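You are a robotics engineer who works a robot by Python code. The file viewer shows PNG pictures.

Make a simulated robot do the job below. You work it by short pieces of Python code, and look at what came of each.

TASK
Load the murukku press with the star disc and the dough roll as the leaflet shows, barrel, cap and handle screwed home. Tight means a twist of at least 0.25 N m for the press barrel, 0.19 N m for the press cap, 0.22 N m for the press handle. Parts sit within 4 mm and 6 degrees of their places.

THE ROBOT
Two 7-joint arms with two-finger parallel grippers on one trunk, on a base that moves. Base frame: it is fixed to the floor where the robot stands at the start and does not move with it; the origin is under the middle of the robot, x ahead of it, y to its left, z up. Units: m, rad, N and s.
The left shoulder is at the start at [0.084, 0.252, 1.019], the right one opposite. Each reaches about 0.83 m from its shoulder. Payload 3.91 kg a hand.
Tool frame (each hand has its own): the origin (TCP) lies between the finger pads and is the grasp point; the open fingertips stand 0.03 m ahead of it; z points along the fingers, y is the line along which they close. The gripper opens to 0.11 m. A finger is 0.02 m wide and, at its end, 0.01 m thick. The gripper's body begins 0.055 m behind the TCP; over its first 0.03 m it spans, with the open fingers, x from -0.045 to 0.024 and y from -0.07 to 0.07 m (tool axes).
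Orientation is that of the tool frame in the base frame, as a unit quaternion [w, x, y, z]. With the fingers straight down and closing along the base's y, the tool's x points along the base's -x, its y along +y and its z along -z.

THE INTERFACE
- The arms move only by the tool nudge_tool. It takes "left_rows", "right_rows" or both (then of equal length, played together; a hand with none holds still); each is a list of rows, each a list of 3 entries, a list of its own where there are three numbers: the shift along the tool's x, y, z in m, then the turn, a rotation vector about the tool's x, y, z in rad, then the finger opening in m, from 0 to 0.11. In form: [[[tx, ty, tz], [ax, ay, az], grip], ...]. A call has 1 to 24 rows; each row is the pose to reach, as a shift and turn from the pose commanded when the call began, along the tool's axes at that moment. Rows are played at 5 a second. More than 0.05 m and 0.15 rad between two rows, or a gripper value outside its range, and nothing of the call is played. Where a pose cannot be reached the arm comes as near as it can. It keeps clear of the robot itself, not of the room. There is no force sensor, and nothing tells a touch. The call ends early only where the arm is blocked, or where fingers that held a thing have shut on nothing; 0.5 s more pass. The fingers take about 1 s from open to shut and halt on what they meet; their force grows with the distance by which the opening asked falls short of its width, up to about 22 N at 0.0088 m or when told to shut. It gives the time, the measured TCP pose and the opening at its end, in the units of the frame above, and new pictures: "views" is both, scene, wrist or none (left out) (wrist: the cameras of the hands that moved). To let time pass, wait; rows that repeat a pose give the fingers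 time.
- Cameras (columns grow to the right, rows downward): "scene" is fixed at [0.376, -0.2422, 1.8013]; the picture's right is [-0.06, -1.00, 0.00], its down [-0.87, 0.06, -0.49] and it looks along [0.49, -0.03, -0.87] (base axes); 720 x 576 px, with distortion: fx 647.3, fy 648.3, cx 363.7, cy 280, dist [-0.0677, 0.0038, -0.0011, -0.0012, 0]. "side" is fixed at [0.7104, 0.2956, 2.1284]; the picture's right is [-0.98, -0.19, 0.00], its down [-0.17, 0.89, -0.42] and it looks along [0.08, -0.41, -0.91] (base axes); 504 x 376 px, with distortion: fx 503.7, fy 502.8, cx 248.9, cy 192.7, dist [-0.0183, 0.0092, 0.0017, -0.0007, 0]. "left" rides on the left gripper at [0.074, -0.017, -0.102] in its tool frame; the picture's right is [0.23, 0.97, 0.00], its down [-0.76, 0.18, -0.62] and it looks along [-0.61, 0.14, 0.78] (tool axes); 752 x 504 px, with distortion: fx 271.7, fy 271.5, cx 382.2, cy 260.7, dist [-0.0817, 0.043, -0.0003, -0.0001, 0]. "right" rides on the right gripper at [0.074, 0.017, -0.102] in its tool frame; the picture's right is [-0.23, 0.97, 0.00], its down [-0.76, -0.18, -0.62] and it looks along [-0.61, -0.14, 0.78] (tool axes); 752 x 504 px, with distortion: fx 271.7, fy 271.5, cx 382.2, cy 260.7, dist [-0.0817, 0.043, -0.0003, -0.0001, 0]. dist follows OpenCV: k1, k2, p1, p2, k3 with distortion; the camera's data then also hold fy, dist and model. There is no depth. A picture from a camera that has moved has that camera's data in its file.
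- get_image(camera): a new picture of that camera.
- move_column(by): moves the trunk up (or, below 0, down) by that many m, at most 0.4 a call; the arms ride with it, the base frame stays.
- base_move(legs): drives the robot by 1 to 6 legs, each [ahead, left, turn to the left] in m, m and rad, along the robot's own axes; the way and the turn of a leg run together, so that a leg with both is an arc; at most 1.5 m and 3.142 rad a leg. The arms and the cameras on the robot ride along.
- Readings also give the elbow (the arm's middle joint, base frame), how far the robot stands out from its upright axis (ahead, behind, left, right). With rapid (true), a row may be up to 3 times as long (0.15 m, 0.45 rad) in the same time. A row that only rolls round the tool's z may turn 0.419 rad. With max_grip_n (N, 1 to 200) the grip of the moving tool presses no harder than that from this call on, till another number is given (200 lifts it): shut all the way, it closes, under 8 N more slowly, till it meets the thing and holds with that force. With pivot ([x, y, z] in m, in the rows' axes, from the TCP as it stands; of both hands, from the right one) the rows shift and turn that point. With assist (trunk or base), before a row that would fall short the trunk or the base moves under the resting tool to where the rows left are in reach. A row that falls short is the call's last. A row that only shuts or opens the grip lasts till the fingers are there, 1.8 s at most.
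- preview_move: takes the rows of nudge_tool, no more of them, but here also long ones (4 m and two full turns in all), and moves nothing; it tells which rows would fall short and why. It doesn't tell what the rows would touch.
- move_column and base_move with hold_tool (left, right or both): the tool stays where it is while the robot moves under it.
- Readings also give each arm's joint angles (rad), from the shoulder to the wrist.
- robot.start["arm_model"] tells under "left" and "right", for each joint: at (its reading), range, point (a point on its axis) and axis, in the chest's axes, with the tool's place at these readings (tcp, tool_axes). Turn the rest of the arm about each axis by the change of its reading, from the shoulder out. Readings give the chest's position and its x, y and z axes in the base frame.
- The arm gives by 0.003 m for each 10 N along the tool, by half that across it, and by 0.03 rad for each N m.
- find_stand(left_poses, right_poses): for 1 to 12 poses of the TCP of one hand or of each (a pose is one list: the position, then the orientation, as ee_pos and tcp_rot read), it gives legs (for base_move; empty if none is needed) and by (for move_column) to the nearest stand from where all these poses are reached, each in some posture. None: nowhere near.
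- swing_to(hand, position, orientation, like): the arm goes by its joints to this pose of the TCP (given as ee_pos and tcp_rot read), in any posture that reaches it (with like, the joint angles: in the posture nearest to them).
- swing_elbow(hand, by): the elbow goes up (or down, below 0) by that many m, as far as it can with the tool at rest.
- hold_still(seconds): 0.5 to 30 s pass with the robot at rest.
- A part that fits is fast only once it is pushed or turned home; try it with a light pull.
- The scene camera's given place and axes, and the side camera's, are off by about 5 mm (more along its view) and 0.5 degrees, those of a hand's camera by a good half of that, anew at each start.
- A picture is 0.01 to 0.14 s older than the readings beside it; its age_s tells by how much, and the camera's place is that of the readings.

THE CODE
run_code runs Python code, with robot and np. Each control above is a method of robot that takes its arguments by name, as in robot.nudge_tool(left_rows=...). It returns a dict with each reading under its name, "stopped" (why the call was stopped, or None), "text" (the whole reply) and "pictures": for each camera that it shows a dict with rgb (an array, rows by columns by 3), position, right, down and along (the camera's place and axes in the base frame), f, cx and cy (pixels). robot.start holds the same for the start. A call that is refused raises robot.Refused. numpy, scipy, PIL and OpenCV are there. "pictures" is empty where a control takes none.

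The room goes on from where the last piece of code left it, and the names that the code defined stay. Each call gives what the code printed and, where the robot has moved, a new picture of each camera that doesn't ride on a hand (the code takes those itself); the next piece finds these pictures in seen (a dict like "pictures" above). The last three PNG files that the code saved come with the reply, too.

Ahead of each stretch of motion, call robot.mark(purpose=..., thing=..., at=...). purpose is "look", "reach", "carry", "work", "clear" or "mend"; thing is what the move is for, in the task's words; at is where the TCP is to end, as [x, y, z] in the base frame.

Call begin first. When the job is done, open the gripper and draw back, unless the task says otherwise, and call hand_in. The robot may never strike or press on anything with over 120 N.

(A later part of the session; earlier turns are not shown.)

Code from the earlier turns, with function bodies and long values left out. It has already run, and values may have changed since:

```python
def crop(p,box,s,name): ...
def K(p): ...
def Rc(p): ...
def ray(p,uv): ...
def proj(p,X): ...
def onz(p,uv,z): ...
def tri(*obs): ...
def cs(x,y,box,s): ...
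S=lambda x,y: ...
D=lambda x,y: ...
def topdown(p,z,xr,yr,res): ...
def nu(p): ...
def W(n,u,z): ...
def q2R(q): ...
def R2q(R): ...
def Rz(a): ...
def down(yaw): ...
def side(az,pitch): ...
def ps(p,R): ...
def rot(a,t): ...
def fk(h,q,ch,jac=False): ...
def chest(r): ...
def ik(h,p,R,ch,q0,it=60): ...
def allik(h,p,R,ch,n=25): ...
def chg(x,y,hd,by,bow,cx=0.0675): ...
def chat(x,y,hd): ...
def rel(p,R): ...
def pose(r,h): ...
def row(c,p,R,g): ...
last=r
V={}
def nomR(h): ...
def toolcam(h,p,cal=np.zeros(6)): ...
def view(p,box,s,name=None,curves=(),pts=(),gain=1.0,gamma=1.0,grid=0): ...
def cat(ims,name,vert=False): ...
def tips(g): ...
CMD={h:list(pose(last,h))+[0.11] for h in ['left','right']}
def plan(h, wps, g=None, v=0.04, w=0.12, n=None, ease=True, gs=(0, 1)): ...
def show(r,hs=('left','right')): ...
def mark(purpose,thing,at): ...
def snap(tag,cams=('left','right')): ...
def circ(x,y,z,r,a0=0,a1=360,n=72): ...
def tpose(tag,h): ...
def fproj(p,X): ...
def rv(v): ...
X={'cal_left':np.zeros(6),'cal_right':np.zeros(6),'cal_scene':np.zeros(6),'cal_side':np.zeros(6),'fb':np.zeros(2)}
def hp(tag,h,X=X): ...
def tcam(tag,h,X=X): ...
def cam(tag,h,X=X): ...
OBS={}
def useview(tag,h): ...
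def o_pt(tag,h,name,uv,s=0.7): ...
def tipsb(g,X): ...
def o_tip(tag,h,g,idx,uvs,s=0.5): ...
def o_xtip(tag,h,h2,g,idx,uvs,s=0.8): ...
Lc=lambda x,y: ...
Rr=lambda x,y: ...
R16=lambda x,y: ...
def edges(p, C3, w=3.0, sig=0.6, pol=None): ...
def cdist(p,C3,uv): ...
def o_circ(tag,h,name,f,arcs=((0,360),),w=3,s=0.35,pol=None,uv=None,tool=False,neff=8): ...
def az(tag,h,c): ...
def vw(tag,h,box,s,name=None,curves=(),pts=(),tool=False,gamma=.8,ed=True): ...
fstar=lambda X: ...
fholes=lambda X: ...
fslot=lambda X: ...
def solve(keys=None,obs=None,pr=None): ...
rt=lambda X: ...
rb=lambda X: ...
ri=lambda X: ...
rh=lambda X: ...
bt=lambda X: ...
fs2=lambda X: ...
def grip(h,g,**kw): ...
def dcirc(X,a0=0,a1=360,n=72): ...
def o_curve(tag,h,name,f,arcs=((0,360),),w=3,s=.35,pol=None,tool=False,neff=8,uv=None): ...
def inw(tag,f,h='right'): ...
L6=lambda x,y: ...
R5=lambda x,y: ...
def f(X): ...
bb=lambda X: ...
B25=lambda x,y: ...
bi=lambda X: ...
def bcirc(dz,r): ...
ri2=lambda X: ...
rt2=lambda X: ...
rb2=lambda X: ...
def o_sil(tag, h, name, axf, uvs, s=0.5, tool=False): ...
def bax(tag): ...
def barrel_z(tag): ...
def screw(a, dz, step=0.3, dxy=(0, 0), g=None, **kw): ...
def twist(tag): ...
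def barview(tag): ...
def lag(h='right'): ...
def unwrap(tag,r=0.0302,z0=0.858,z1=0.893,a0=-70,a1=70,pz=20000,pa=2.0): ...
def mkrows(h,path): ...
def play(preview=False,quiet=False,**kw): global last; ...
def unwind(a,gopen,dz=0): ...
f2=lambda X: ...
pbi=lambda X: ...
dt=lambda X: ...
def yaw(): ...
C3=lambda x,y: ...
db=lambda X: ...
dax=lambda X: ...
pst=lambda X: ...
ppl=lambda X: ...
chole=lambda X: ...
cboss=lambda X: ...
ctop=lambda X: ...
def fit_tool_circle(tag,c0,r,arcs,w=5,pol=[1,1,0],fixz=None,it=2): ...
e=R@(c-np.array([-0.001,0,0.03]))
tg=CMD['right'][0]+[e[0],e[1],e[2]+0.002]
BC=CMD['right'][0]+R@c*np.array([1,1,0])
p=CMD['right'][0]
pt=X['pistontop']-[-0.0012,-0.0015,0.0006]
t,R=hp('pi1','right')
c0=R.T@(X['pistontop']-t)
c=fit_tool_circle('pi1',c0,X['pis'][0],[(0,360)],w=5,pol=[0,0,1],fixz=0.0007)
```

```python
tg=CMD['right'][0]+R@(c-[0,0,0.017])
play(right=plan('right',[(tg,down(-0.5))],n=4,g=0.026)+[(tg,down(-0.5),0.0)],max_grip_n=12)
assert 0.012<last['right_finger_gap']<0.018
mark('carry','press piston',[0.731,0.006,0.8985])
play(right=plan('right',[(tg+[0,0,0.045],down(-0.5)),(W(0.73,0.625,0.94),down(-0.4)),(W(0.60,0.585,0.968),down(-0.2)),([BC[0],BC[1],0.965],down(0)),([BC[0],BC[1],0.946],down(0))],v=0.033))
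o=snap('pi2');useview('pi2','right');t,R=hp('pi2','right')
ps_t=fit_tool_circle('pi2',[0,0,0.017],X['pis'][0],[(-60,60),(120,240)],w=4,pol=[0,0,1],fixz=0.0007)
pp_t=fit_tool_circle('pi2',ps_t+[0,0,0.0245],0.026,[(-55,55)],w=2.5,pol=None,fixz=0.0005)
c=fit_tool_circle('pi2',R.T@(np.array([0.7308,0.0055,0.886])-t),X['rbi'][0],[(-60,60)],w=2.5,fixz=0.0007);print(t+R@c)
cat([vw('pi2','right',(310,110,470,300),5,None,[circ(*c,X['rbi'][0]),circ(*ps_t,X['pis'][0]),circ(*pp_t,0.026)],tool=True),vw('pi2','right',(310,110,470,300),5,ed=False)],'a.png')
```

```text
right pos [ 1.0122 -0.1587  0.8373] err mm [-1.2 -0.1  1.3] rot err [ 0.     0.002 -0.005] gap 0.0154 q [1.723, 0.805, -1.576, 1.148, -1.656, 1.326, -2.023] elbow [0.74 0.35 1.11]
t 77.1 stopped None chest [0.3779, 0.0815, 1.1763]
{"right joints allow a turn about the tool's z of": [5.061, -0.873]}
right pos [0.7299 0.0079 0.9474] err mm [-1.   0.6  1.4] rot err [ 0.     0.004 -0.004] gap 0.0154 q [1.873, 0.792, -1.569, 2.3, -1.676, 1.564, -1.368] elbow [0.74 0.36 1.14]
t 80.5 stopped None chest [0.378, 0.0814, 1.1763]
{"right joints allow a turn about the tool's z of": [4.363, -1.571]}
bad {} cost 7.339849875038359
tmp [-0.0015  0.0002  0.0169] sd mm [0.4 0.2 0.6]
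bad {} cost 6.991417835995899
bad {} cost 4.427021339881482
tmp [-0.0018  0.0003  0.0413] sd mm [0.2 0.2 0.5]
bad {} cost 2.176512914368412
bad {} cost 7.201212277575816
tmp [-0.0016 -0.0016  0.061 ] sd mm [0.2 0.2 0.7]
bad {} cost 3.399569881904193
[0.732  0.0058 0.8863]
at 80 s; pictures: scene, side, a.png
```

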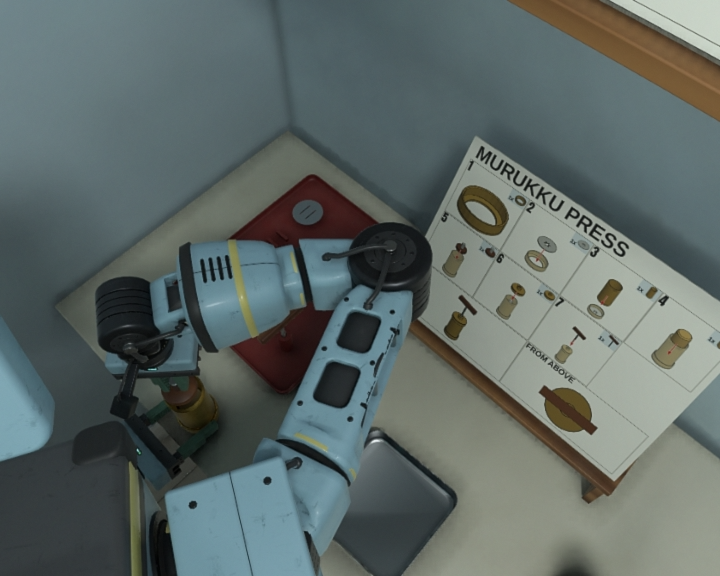

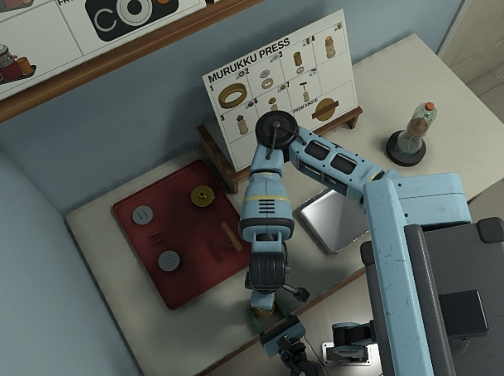

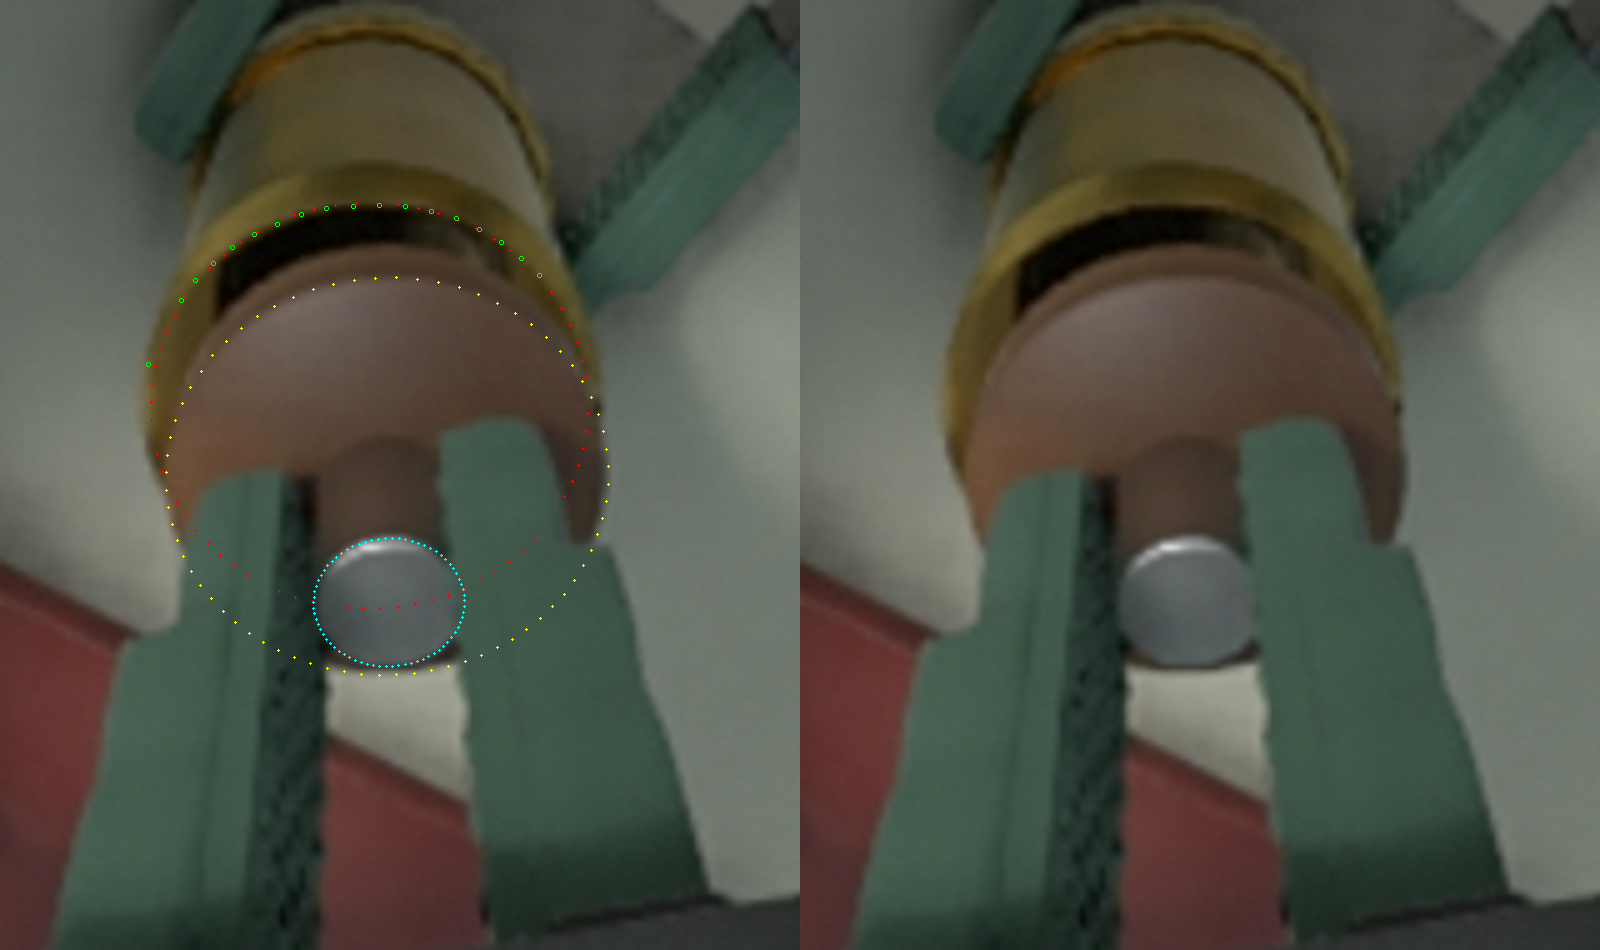

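```python
tg=CMD['right'][0]+[-0.0002,-0.0015,0]
play(right=plan('right',[(tg-[0,0,0.004],down(0)),(tg-[0,0,0.014],down(0))],n=3))
o=snap('pi3');useview('pi3','right');t,R=hp('pi3','right')
ps3=fit_tool_circle('pi3',ps_t,X['pis'][0],[(-60,60),(120,240)],w=4,pol=[0,0,1],fixz=0.0007)
c=fit_tool_circle('pi3',[-0.0016,0,0.047],X['rbi'][0],[(-60,60)],w=2.5,fixz=0.0007);print(t+R@c)
im=[vw('pi3','right',(310,110,470,300),5,None,[circ(*c,X['rbi'][0]),circ(*ps_t,X['pis'][0]),circ(*pp_t,0.026)],tool=True)]
if np.linalg.norm(ps3-ps_t)<0.0008 and t[2]-CMD['right'][0][2]<0.0032:
    e=R@(c-pp_t);e=np.clip(e,-0.001,0.001)*0.6;tg=CMD['right'][0]+[e[0],e[1],-0.0335]
    play(right=plan('right',[(tg,down(0))],n=6))
    o=snap('pi4');twist('pi4');im.append(vw('pi4','right',(310,110,470,300),5,None,[circ(*ps_t,X['pis'][0]),circ(*pp_t,0.026)],tool=True))
cat(im,'a.png')
```

```text
right pos [0.7284 0.0055 0.9327] err mm [-2.3 -0.3  0.7] rot err [ 0.     0.004 -0.004] gap 0.0154 q [1.843, 0.796, -1.59, 2.297, -1.716, 1.546, -1.374] elbow [0.73 0.36 1.13]
t 81.3 stopped None chest [0.378, 0.0815, 1.1763]
{"right joints allow a turn about the tool's z of": [4.363, -1.571]}
bad {} cost 13.891705074318082
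tmp [-0.0014  0.0002  0.0167] sd mm [0.4 0.2 0.7]
bad {} cost 8.220544456880337
bad {} cost 1.2283829593342528
tmp [-0.0015 -0.0001  0.0469] sd mm [0.2 0.2 0.7]
bad {} cost 1.218107237380183
[0.7311 0.0051 0.8857]
right pos [0.7288 0.0043 0.8995] err mm [-1.6 -1.2  1. ] rot err [ 0.     0.004 -0.004] gap 0.0154 q [1.799, 0.792, -1.655, 2.272, -1.803, 1.491, -1.382] elbow [0.74 0.35 1.12]
t 82.8 stopped None chest [0.378, 0.0815, 1.1761]
{"right joints allow a turn about the tool's z of": [4.538, -1.571]}
pi4 left dpos [ 0.4  0.1 -0.2] fk [ 0.9 -0.7 -1.5] drot [ 2.7 -1.4  1.1] fk [ 1.5 -2.   1. ]
pi4 right dpos [ 0.2 -0.7  1.5] fk [-0.4 -1.1 -0.3] drot [ 1.1  2.5 -4.1] fk [-0.1  3.6 -4.5]
at 83 s; pictures: scene, side, a.png
```

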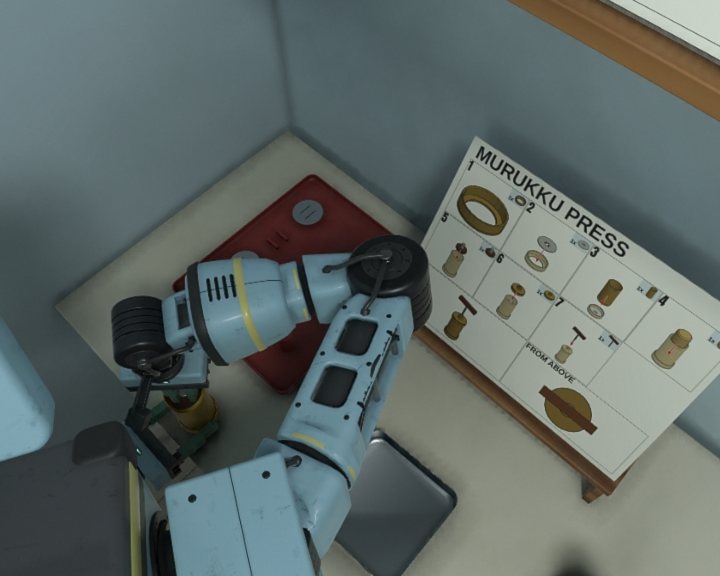

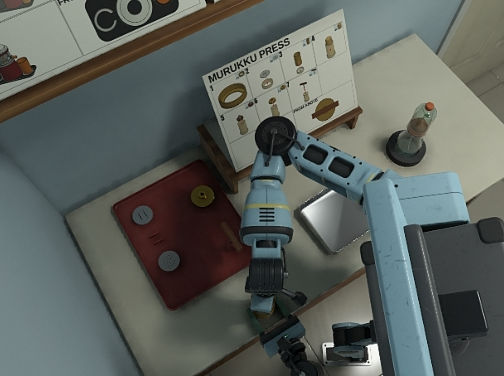

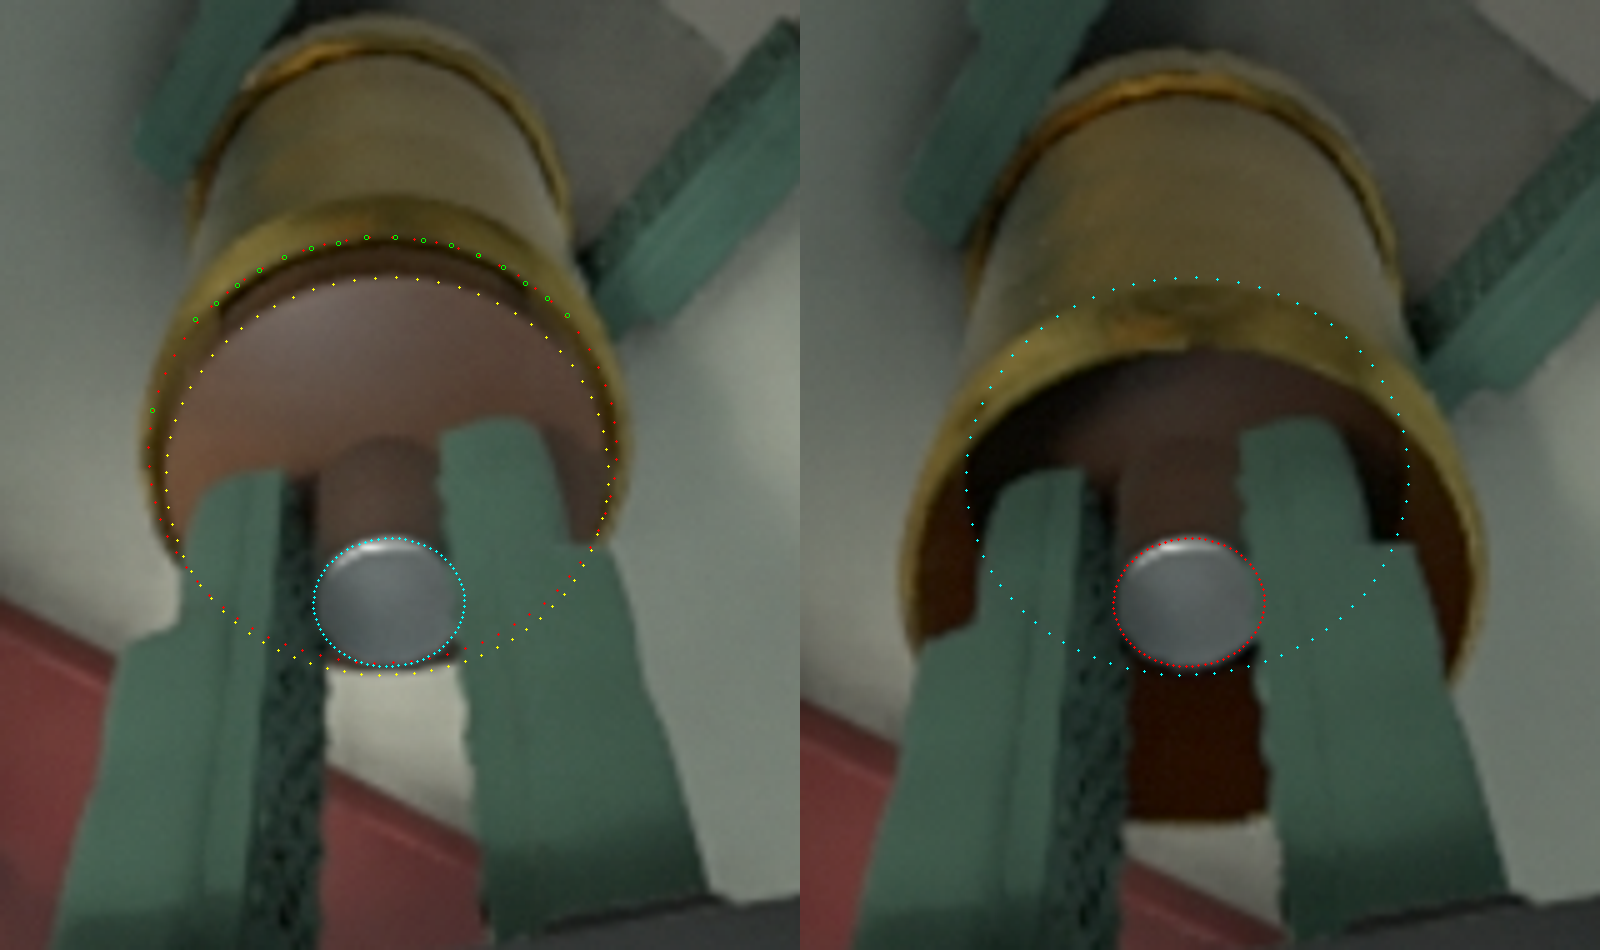

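```python
mark('clear','press piston',CMD['right'][0]+[0,0,0.04])
grip('right',0.0215)
o=snap('pi5');useview('pi5','right')
ps5=fit_tool_circle('pi5',ps_t,X['pis'][0],[(-70,60),(120,250)],w=4,pol=[0,0,1])
vw('pi5','right',(310,110,470,300),5,'a.png',[circ(*ps_t,X['pis'][0]),circ(*pp_t,0.026)],tool=True)
tl=tri((cam('start','scene'),(476,136)),(cam('start','side'),(202,76)),(cam('stand','right'),R16(66,577)));bl=tri((cam('start','scene'),(394,299)),(cam('start','side'),(236.5,172)),(cam('stand','right'),R16(321,324)))
le=tri((cam('start','scene'),S(975,630)),(cam('start','side'),D(803,190)),(cam('stand','right'),R16(371,289)))
print(nu(tl[0]),tl[1],nu(bl[0]),bl[1],'ledge',nu(le[0]),le[1])
A_=nu(bl[0]);B_=nu(tl[0])
def dleaf(p):
    q=nu(p);d=B_-A_;d[1]=0;s=np.clip((q-A_)@d/(d@d),0,1);c=A_+s*d;c[1]=np.clip(q[1],-0.05,A_[1]);return np.linalg.norm(q-c)
ch=chest(last)
for a in sorted(allik('right',np.r_[X['caphole'][:2],0.816],down(0.1),ch,90),key=lambda a:a[2][2]):
    if a[1][5]>0 and a[1][0]>0.8:
        J=fk('right',a[1],ch)[2];print(a[1].round(2),a[2].round(3),[round(dleaf(J[3]+(J[5]-J[3])*s),3) for s in (0,.25,.5,.75,1)])
r=V['do2']['r'];J=fk('right',r['right_joint angles'],chest(r))[2];print('at dough',[round(dleaf(J[3]+(J[5]-J[3])*s),3) for s in (0,.25,.5,.75,1)])
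J=fk('right',last['right_joint angles'],ch)[2];ps_=np.array([J[3]+(J[5]-J[3])*s for s in (0,.25,.5,.75,1)])
V['pi5']['scene']=robot.get_image(camera='scene')['pictures']['scene'];pc=cam('pi5','scene');print((ps_-pc['position'])@pc['along'])
vw('pi5','scene',(90,220,450,420),3.5,'b.png',pts=ps_)
```

```text
right pos [0.7289 0.0043 0.8995] err mm [-1.5 -1.2  1. ] rot err [ 0.     0.004 -0.004] gap 0.0214 q [1.799, 0.792, -1.655, 2.272, -1.805, 1.491, -1.382] elbow [0.74 0.35 1.12]
t 83.4 stopped None chest [0.378, 0.0815, 1.1761]
{"right joints allow a turn about the tool's z of": [4.538, -1.571]}
bad {} cost 1.155511965587527
tmp [-0.001   0.0004  0.0175] sd mm [0.7 0.2 1.2]
bad {} cost 0.9464136703470176
[0.9719 0.4244 1.1445] [0.0008047124523029287, 0.0013874244673406648, 0.0014133185709602088] [0.8217 0.4222 0.8846] [0.0013818282739680354, 0.00030578521415720503, 0.001165672311991663] ledge [0.8053 0.4417 0.8385] [0.0206238311566288, 0.016000422075060427, 0.03052755416080323]
[1.1  0.07 0.7  1.36 2.74 1.92 2.54] [0.568 0.417 0.927] [np.float64(0.257), np.float64(0.195), np.float64(0.148), np.float64(0.118), np.float64(0.111)]
[ 0.96  0.84 -0.39  1.36 -2.23  1.69 -2.89] [0.707 0.251 0.987] [np.float64(0.151), np.float64(0.123), np.float64(0.095), np.float64(0.076), np.float64(0.111)]
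[ 1.    0.89 -0.49  1.36 -2.15  1.64 -2.86] [0.716 0.246 1.001] [np.float64(0.15), np.float64(0.122), np.float64(0.095), np.float64(0.075), np.float64(0.111)]
[ 1.14  1.01 -0.78  1.36 -1.98  1.51 -2.79] [0.734 0.24  1.036] [np.float64(0.152), np.float64(0.124), np.float64(0.096), np.float64(0.075), np.float64(0.111)]
[ 1.63 -0.19  1.56  1.36  1.9   1.45  2.12] [0.541 0.526 1.053] [np.float64(0.343), np.float64(0.276), np.float64(0.211), np.float64(0.152), np.float64(0.111)]
[ 1.31  1.07 -1.07  1.36 -1.85  1.4  -2.75] [0.745 0.24  1.065] [np.float64(0.157), np.float64(0.128), np.float64(0.098), np.float64(0.076), np.float64(0.111)]
[ 1.32  1.07 -1.09  1.36 -1.84  1.4  -2.75] [0.745 0.241 1.067] [np.float64(0.157), np.float64(0.128), np.float64(0.099), np.float64(0.076), np.float64(0.111)]
[ 1.47  1.1  -1.32  1.36 -1.75  1.32 -2.73] [0.751 0.244 1.088] [np.float64(0.163), np.float64(0.132), np.float64(0.101), np.float64(0.078), np.float64(0.111)]
[ 1.76 -0.18  1.75  1.36  1.75  1.31  2.08] [0.549 0.535 1.089] [np.float64(0.357), np.float64(0.286), np.float64(0.218), np.float64(0.156), np.float64(0.111)]
[ 1.75  1.1  -1.73  1.36 -1.6   1.19 -2.71] [0.757 0.254 1.122] [np.float64(0.175), np.float64(0.141), np.float64(0.107), np.float64(0.082), np.float64(0.111)]
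[ 1.8   1.1  -1.81  1.36 -1.57  1.16 -2.71] [0.758 0.257 1.129] [np.float64(0.178), np.float64(0.143), np.float64(0.109), np.float64(0.083), np.float64(0.111)]
[ 1.94 -0.12  2.03  1.36  1.51  1.11  2.07] [0.569 0.535 1.141] [np.float64(0.365), np.float64(0.292), np.float64(0.222), np.float64(0.157), np.float64(0.111)]
[ 1.99 -0.09  2.11  1.36  1.43  1.05  2.07] [0.577 0.532 1.156] [np.float64(0.365), np.float64(0.292), np.float64(0.221), np.float64(0.157), np.float64(0.111)]
[ 2.   -0.08  2.13  1.36  1.42  1.03  2.08] [0.578 0.532 1.159] [np.float64(0.365), np.float64(0.292), np.float64(0.221), np.float64(0.157), np.float64(0.111)]
[ 2.11  1.02 -2.31  1.36 -1.34  0.98 -2.74] [0.758 0.281 1.173] [np.float64(0.2), np.float64(0.16), np.float64(0.12), np.float64(0.09), np.float64(0.111)]
[ 2.12  1.01 -2.33  1.36 -1.33  0.97 -2.74] [0.757 0.283 1.175] [np.float64(0.201), np.float64(0.161), np.float64(0.12), np.float64(0.091), np.float64(0.111)]
[ 2.18  0.98 -2.44  1.36 -1.26  0.92 -2.76] [0.756 0.291 1.185] [np.float64(0.208), np.float64(0.166), np.float64(0.124), np.float64(0.093), np.float64(0.111)]
[ 2.11 -0.    2.31  1.36  1.22  0.89  2.12] [0.599 0.52  1.191] [np.float64(0.359), np.float64(0.287), np.float64(0.217), np.float64(0.155), np.float64(0.111)]
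[ 2.22  0.95 -2.53  1.36 -1.2   0.88 -2.78] [0.753 0.299 1.194] [np.float64(0.214), np.float64(0.17), np.float64(0.127), np.float64(0.095), np.float64(0.111)]
[ 2.23  0.94 -2.54  1.36 -1.19  0.87 -2.78] [0.753 0.3   1.195] [np.float64(0.215), np.float64(0.171), np.float64(0.127), np.float64(0.096), np.float64(0.111)]
[ 2.23  0.94 -2.55  1.36 -1.18  0.87 -2.78] [0.753 0.301 1.196] [np.float64(0.216), np.float64(0.172), np.float64(0.128), np.float64(0.096), np.float64(0.111)]
[2.15 0.04 2.39 1.36 1.13 0.84 2.15] [0.608 0.513 1.202] [np.float64(0.355), np.float64(0.284), np.float64(0.215), np.float64(0.153), np.float64(0.111)]
[2.15 0.04 2.39 1.36 1.12 0.83 2.16] [0.609 0.512 1.204] [np.float64(0.355), np.float64(0.283), np.float64(0.214), np.float64(0.153), np.float64(0.111)]
[2.23 0.14 2.56 1.36 0.88 0.71 2.26] [0.632 0.491 1.226] [np.float64(0.342), np.float64(0.272), np.float64(0.206), np.float64(0.148), np.float64(0.111)]
at dough [np.float64(0.191), np.float64(0.152), np.float64(0.131), np.float64(0.151), np.float64(0.201)]
[0.7786 0.7799 0.7812 0.7825 0.7837]
at 83 s; pictures: scene, side, a.png, b.png
```

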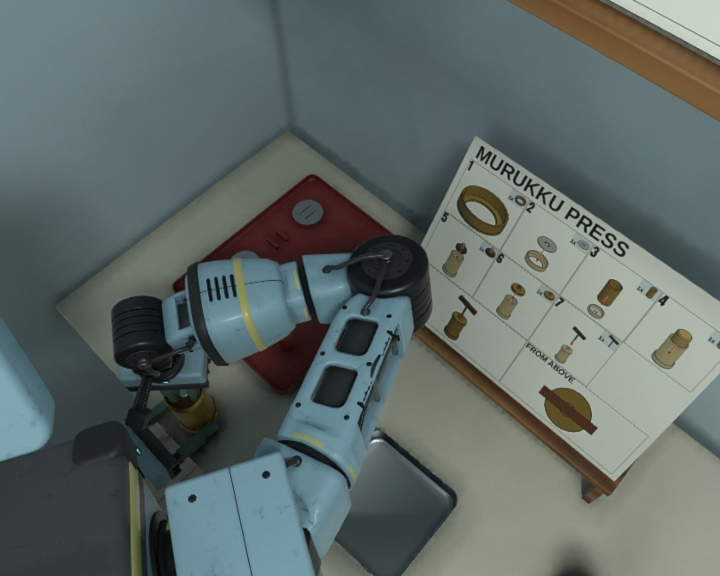

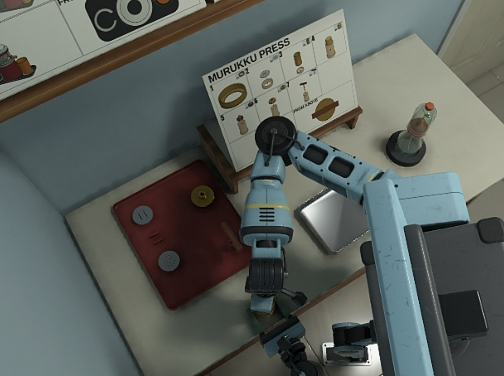

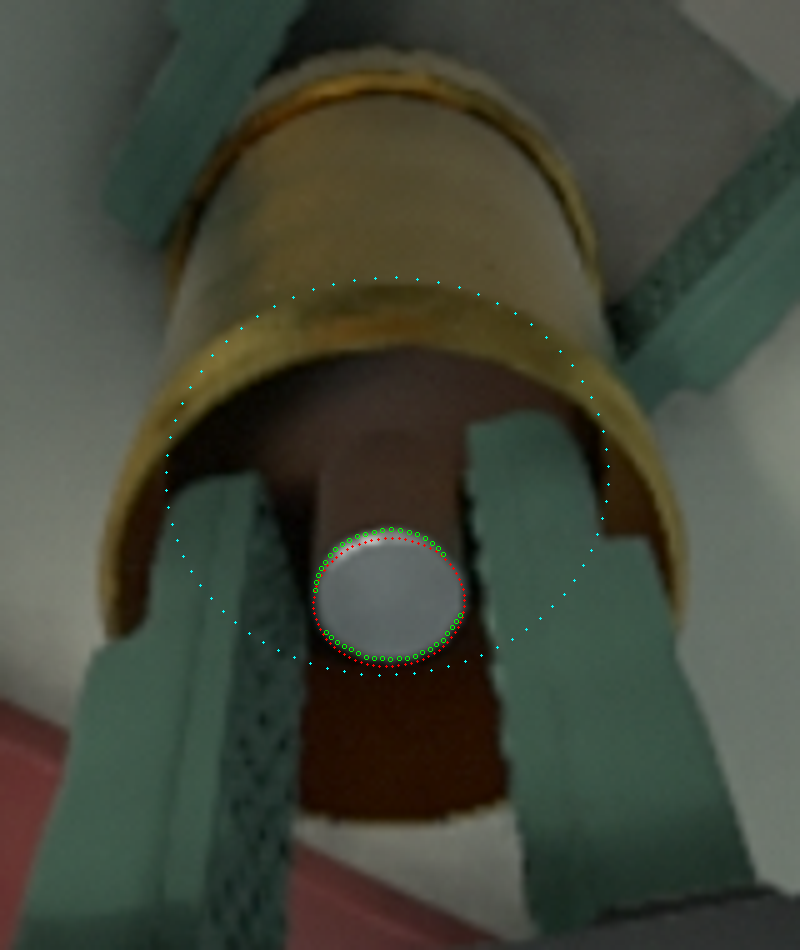

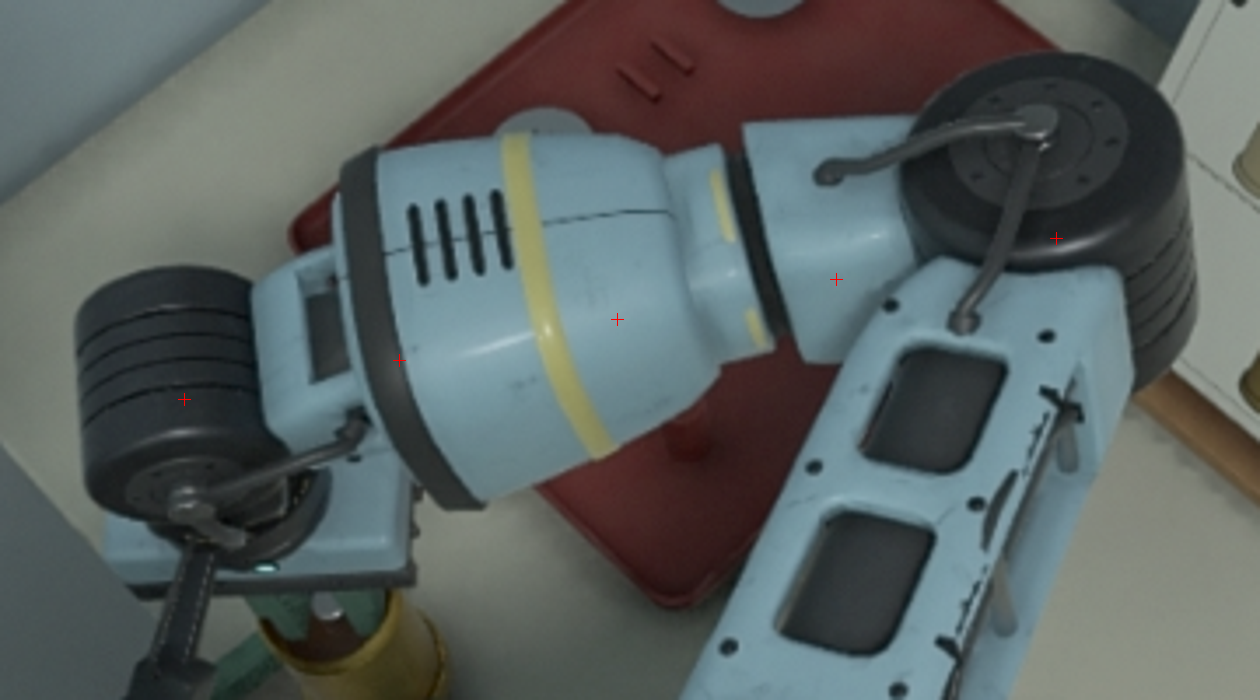

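```python
def clr(r=None,dz=0):
    r=r or last;J=fk('right',r['right_joint angles'],chest(r))[2];d=(J[4]-J[5])/np.linalg.norm(J[4]-J[5])
    return [round(float(dleaf(J[5]+d*s-[0,0,dz])),3) for s in (0,0.06,0.08,0.11,0.15)],round(float(dleaf(J[3])),3)
p=CMD['right'][0];cp=X['caphole']-[-0.001,-0.0015,0.001]
mark('reach','press cap',[cp[0],cp[1],0.816])
a=plan('right',[(p+[0,0,0.032],down(0))],n=2,ease=False)
keep=list(CMD['right']);CMD['right']=list(a[-1])
b_=plan('right',[(p+[0.004,-0.002,0.055],down(0)),(W(0.62,0.57,0.958),down(0)),(W(0.78,0.56,0.945),down(0)),([cp[0],cp[1],0.87],down(0))],g=0.08,v=0.035,gs=(0.1,1));CMD['right']=keep
play(right=a+b_)
print(clr(),clr(dz=0.054))
o=snap('cap1');useview('cap1','right');t,R=hp('cap1','right')
c=fit_tool_circle('cap1',R.T@(np.array(ctop(X)[:3])-t),X['cap'][2],[(0,360)],w=5,pol=[1,1,-2],fixz=0.0007);print(t+R@c)
vw('cap1','right',(0,0,752,400),1.8,'a.png',[circ(*ctop(X)),np.array([W(n,0.44,0.78) for n in np.linspace(0.8,1,21)]),np.array([W(n,0.44,0.875) for n in np.linspace(0.8,1,21)])]);vw('cap1','left',(400,0,752,200),3,'b.png')
```

```text
right pos [ 0.9579 -0.2707  0.8709] err mm [-1.8 -1.9  0.9] rot err [ 0.004  0.    -0.002] gap 0.0798 q [1.752, 1.157, -1.587, 1.431, -1.627, 1.337, -2.599] elbow [0.76 0.24 1.13]
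t 87.1 stopped None chest [0.3774, 0.0826, 1.1795]
{"right joints allow a turn about the tool's z of": [5.585, -0.349]}
([0.124, 0.097, 0.095, 0.099, 0.11], 0.181) ([0.111, 0.074, 0.069, 0.072, 0.083], 0.181)
bad {} cost 5.28468625454313
tmp [ 0.     -0.0008  0.0728] sd mm [0.2 0.1 0.4]
bad {} cost 3.1752031391764106
[ 0.9591 -0.2709  0.7984]
at 87 s; pictures: scene, side, a.png, b.png
```

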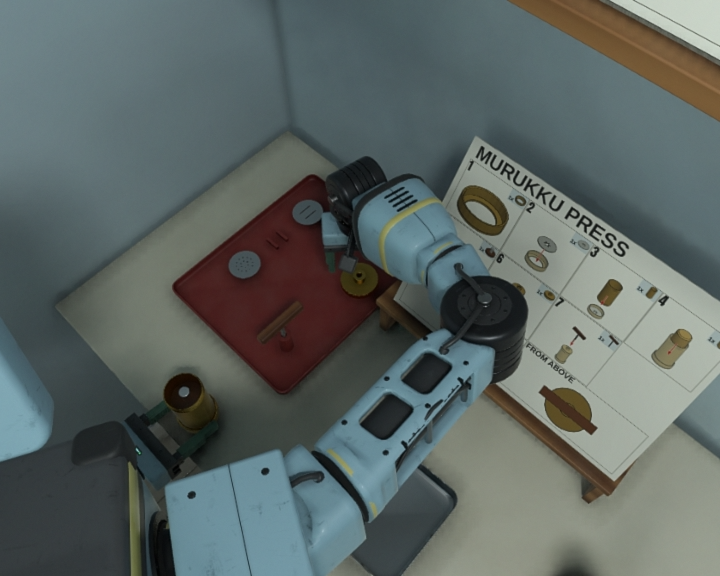

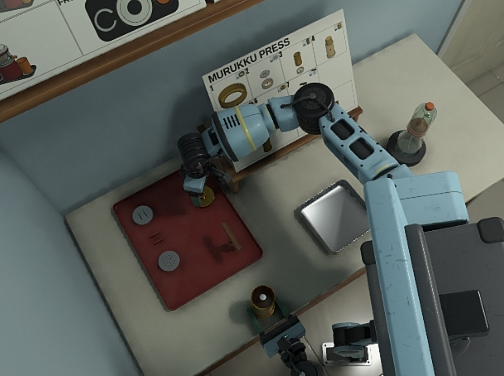

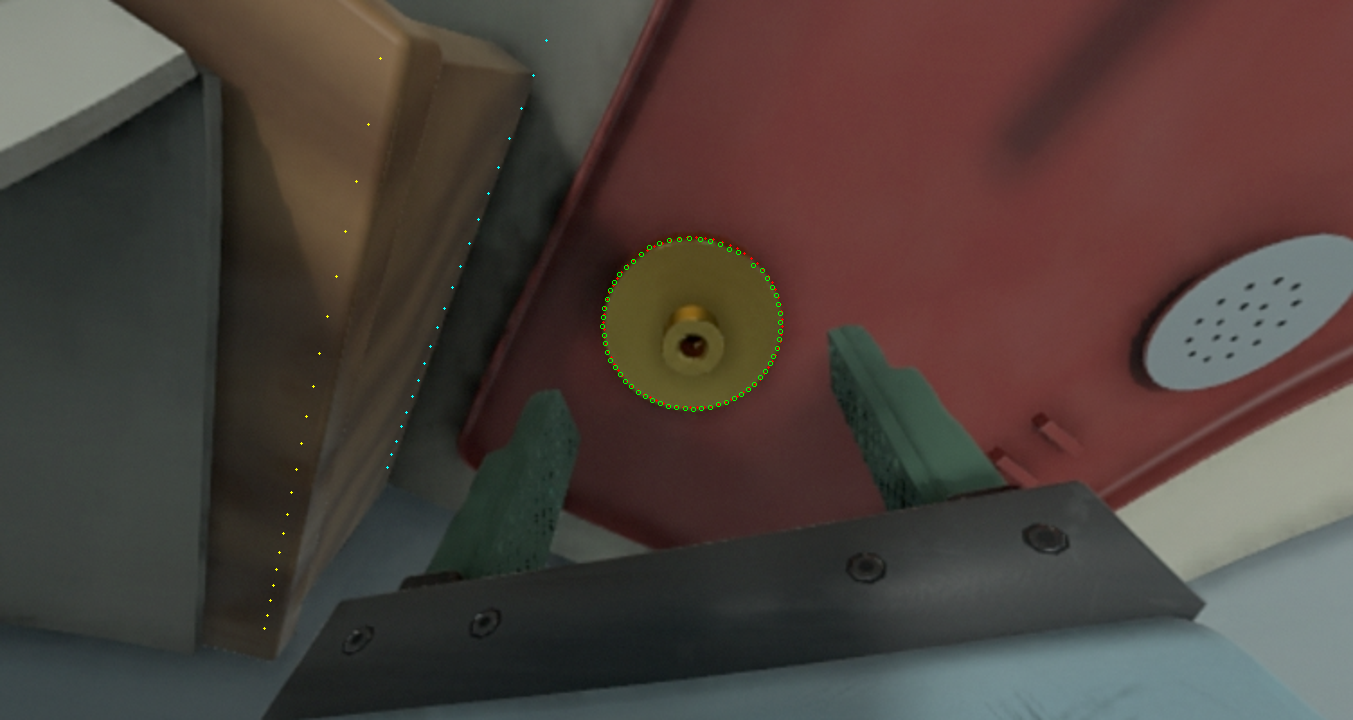

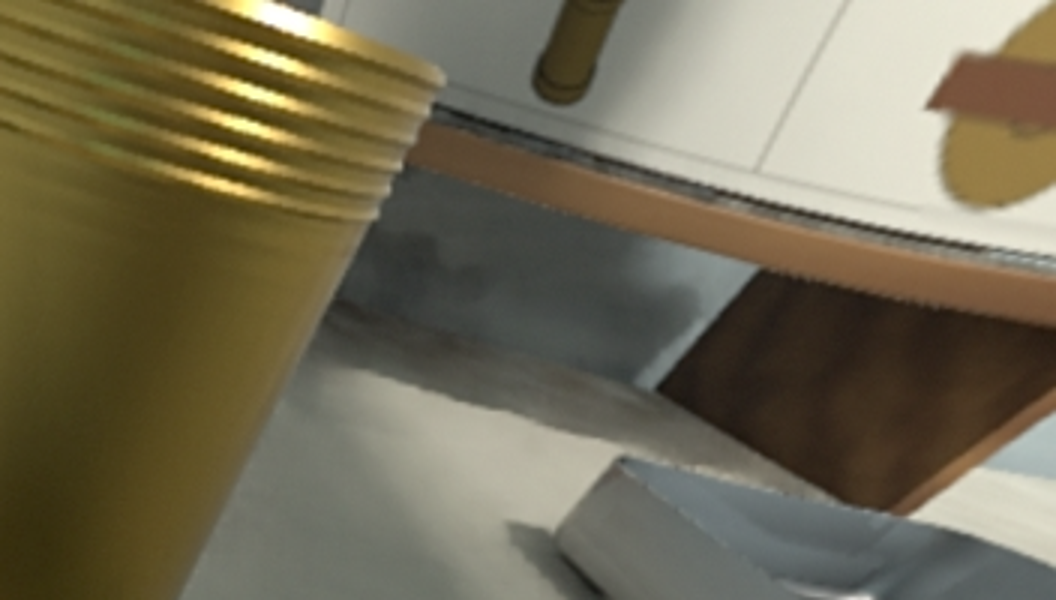

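```python
r=robot.swing_elbow(hand='right',by=0.07);last=r;show(r)
q=ik('right',pose(r,'right')[0]-[0,0,0.053],down(0),chest(r),r['right_joint angles'])[0];print(q,clr(),clr(dict(r,**{'right_joint angles':q})))
o=snap('cap2');useview('cap2','right');t,R=hp('cap2','right')
c=fit_tool_circle('cap2',R.T@(np.array(ctop(X)[:3])-t),X['cap'][2],[(0,360)],w=5,pol=[1,1,-2],fixz=0.0007);print(t+R@c);twist('cap2')
```

```text
left pos [0.7169 0.0202 0.7964] err mm [ 0.1 -0.3 -0.2] rot err [ 0.003 -0.     0.002] gap 0.066 q [0.764, 0.272, -1.351, 1.71, -0.763, -0.25, -1.953] elbow [-0.02  0.6   0.86]
right pos [ 0.9592 -0.2705  0.8717] err mm [-0.5 -1.7  1.7] rot err [ 0.004 -0.002 -0.002] gap 0.0798 q [2.262, 1.063, -2.34, 1.435, -1.337, 1.079, -2.62] elbow [0.76 0.26 1.2 ]
t 88.6 stopped None chest [0.3788, 0.082, 1.1763]
[ 2.133   1.013  -2.3441  1.3631 -1.3222  0.966  -2.641 ] ([0.124, 0.105, 0.105, 0.111, 0.127], 0.212) ([0.111, 0.088, 0.087, 0.092, 0.109], 0.202)
bad {} cost 3.1224073103323304
tmp [ 0.0005 -0.0014  0.0734] sd mm [0.2 0.1 0.4]
bad {} cost 2.538888872006206
[ 0.9589 -0.2714  0.7986]
cap2 left dpos [ 0.5  0.1 -0.2] fk [ 1.8 -0.2 -1.1] drot [ 2.8 -1.3  1. ] fk [ 0.1 -1.1  1.3]
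cap2 right dpos [-0.4 -1.5  2. ] fk [-0.6 -0.5  0. ] drot [ 3.9 -1.6 -1.6] fk [ 3.9  0.2 -1.8]
at 89 s; pictures: scene, side
```

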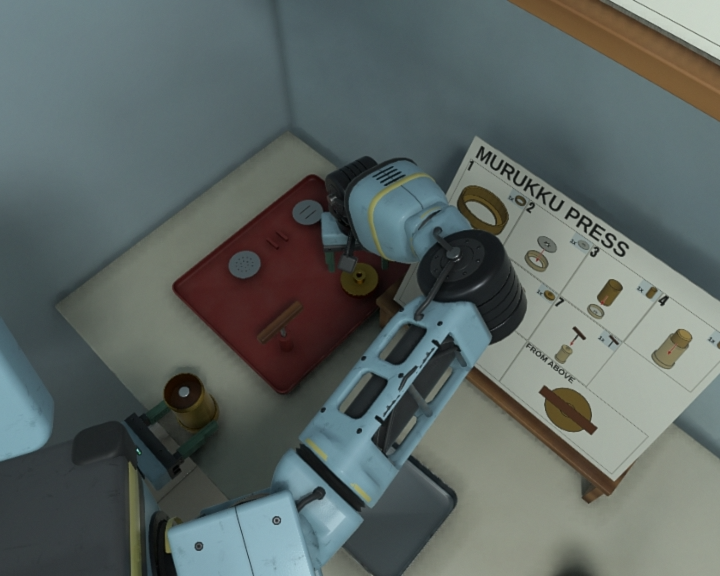

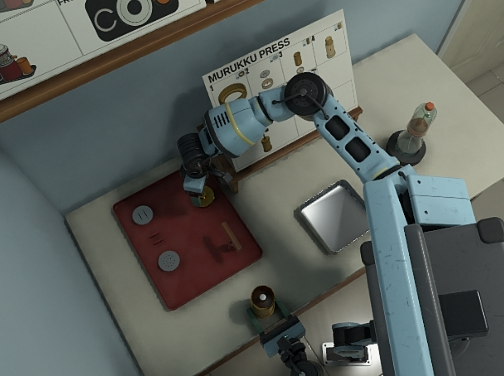

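```python
tg=CMD['right'][0]+R@(c-[0,0,0.0185])*[1,0.7,1]
play(right=plan('right',[(tg,down(0))],n=6));print(clr())
o=snap('cap3');useview('cap3','right');t,R=hp('cap3','right')
c=fit_tool_circle('cap3',[0,0,0.0185],X['cap'][2],[(-60,60),(125,235)],w=5,pol=[1,1,-2],fixz=0.0007)
tg=CMD['right'][0]+R@(c*[1,1,0])*0.8
play(right=([(tg,down(0),0.08)] if np.linalg.norm(c[:2])>0.0006 else [])+[(tg if np.linalg.norm(c[:2])>0.0006 else CMD['right'][0],down(0),0.05)],max_grip_n=14)
o=snap('cap4');useview('cap4','right')
ct=fit_tool_circle('cap4',[0,0,0.0185],X['cap'][2],[(-60,60),(125,235)],w=5,pol=[1,1,-2],fixz=0.0007)
chh=fit_tool_circle('cap4',ct-[0,0,0.0118],0.0045,[(0,360)],w=3,pol=[0,1,0],fixz=0.0003)
cat([vw('cap3','right',(290,140,490,310),4,None,[circ(*c,X['cap'][2])],tool=True),vw('cap4','right',(290,140,490,310),4,None,[circ(*ct,X['cap'][2]),circ(*chh,0.0045)],tool=True)],'a.png')
```

```text
right pos [ 0.9594 -0.2704  0.8166] err mm [ 0.1 -0.8  1.5] rot err [ 0.004 -0.002 -0.002] gap 0.0798 q [2.002, 1.056, -2.138, 1.351, -1.422, 1.04, -2.628] elbow [0.76 0.27 1.16]
t 90.2 stopped None chest [0.3787, 0.0817, 1.1767]
{"right joints allow a turn about the tool's z of": [5.585, -0.349]}
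([0.11, 0.082, 0.08, 0.085, 0.101], 0.191)
bad {} cost 5.501256636316846
tmp [0.0014 0.0002 0.0184] sd mm [0.2 0.2 0.3]
bad {} cost 5.438018110433985
right pos [ 0.9586 -0.2712  0.8166] err mm [ 0.5 -1.7  1.5] rot err [ 0.004 -0.002 -0.002] gap 0.0664 q [2.004, 1.058, -2.14, 1.354, -1.424, 1.038, -2.625] elbow [0.76 0.27 1.16]
t 91.4 stopped None chest [0.3787, 0.0817, 1.1766]
{"right joints allow a turn about the tool's z of": [5.585, -0.349]}
bad {} cost 7.3695465204107276
tmp [0.0006 0.0002 0.0178] sd mm [0.2 0.2 0.3]
bad {} cost 5.199543849479989
bad {} cost 7.602893419324233
tmp [0.0008 0.0003 0.0059] sd mm [0.2 0.1 0.3]
bad {} cost 5.052774947381953
at 91 s; pictures: scene, side, a.png
```

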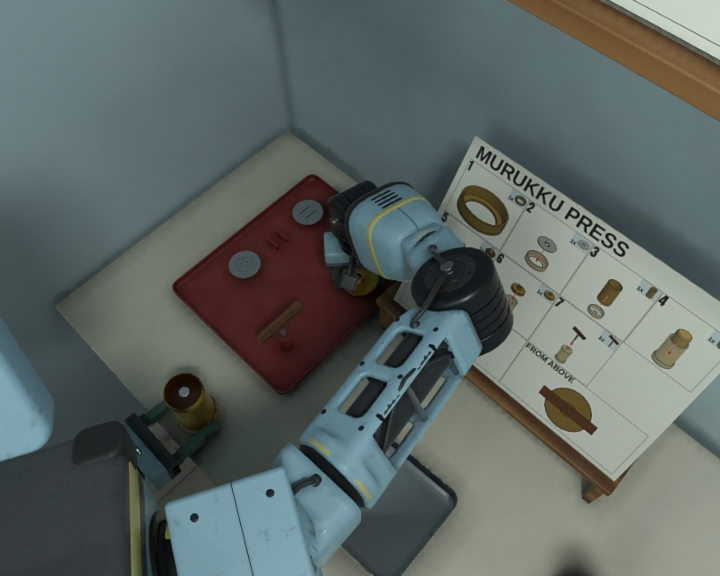

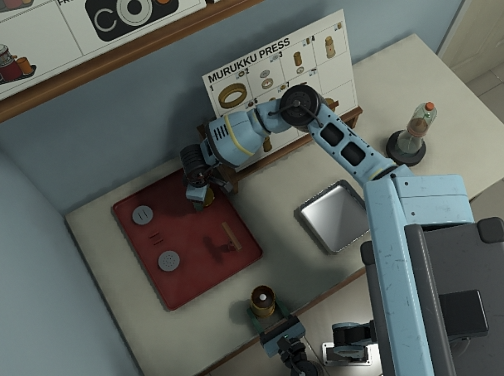

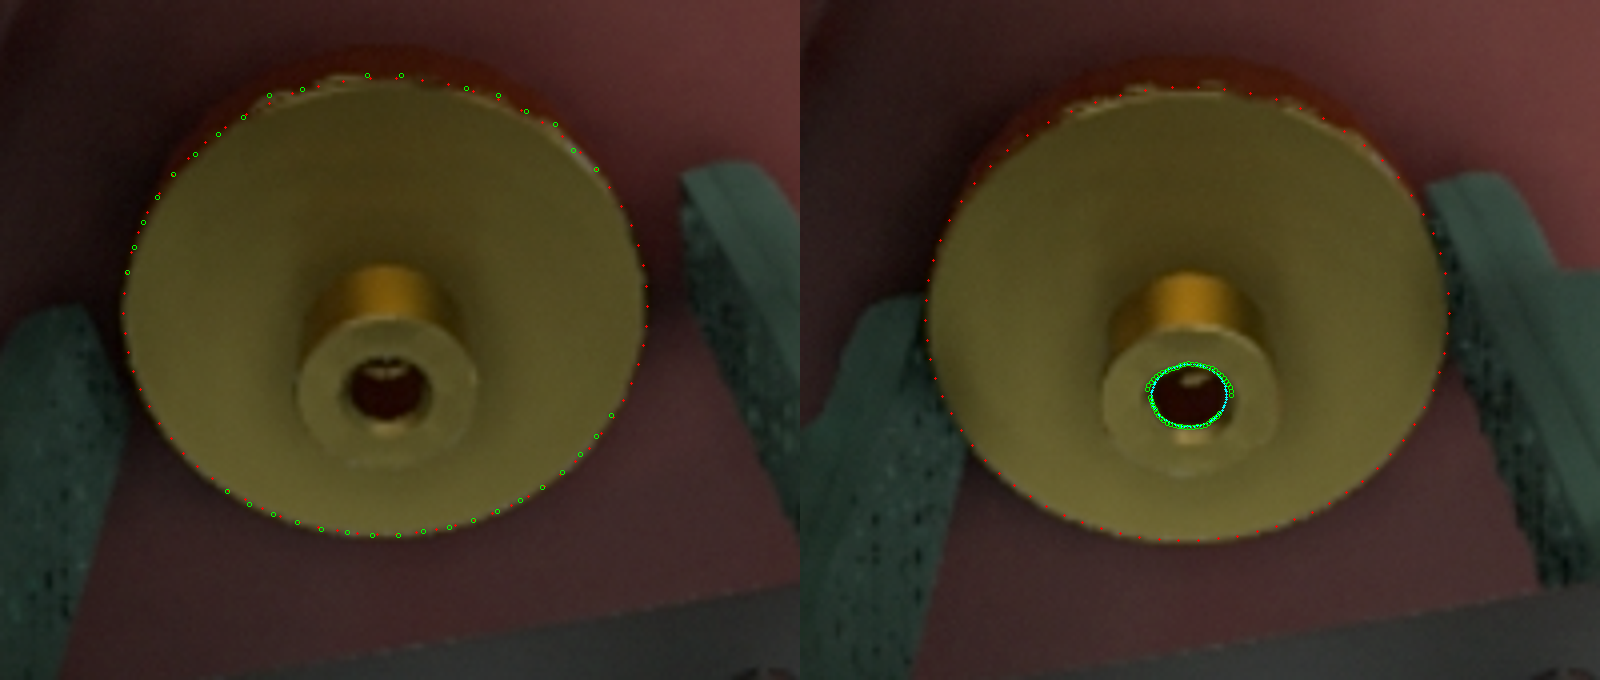

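```python
BC=np.array([0.7318,0.006,0]);p=CMD['right'][0]
mark('carry','press cap',[0.731,0.0055,0.91])
play(right=plan('right',[(p+W(-0.004,0.006,0.07),down(0)),(W(0.80,0.55,0.958),down(0.1)),(W(0.62,0.56,0.968),down(0.72)),([BC[0],BC[1],0.965],down(1.4)),([BC[0],BC[1],0.947],down(1.4))],v=0.033))
o=snap('cap5');useview('cap5','right');t,R=hp('cap5','right');twist('cap5')
ct=fit_tool_circle('cap5',ct,X['cap'][2],[(-60,60),(125,235)],w=2,pol=None,fixz=0.0004)
c=fit_tool_circle('cap5',R.T@(np.array([0.731,0.0055,0.886])-t),X['rbi'][0],[(-40,30)],w=3,fixz=0.0007);print(t+R@c)
cv=[circ(*c,X['rbi'][0]),circ(*ct,X['cap'][2]),circ(*(ct+[0,0,0.014]),X['cap'][2]),circ(*(c+[0,0,0.012]),0.030),circ(*(c+[0,0,0.089]),0.0335)]
cat([vw('cap5','right',(310,100,470,300),5,None,cv,tool=True),vw('cap5','right',(310,100,470,300),5,ed=False)],'a.png')
```

```text
right pos [0.7323 0.0055 0.9486] err mm [ 0.5 -0.5  1.6] rot err [ 0.002  0.004 -0.003] gap 0.0664 q [2.26, 0.744, -1.984, 2.299, -1.56, 1.267, -2.768] elbow [0.73 0.37 1.23]
t 95.4 stopped None chest [0.3782, 0.0815, 1.1771]
{"right joints allow a turn about the tool's z of": [5.76, -0.175]}
cap5 left dpos [ 0.5  0.1 -0.2] fk [ 0.4 -0.4  0.2] drot [ 1.6 -2.5  1.8] fk [ 1.9 -2.9  1.1]
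cap5 right dpos [ 1.  -0.3  2.3] fk [-0.2 -1.3  2.3] drot [ 3.4  3.2 -2.8] fk [ 3.2  3.7 -2.5]
bad {} cost 5.282782025304253
tmp [-0.0006 -0.0002  0.019 ] sd mm [0.2 0.1 0.3]
bad {'z': 2.8} cost 6.238200433211774
bad {('cap5', 'right', 'tmp'): 1.4} cost 7.129524276945562
tmp [0.0011 0.0003 0.0633] sd mm [0.2 0.2 0.7]
bad {} cost 1.4100789864875054
[0.7321 0.0048 0.886 ]
at 95 s; pictures: scene, side, a.png
```

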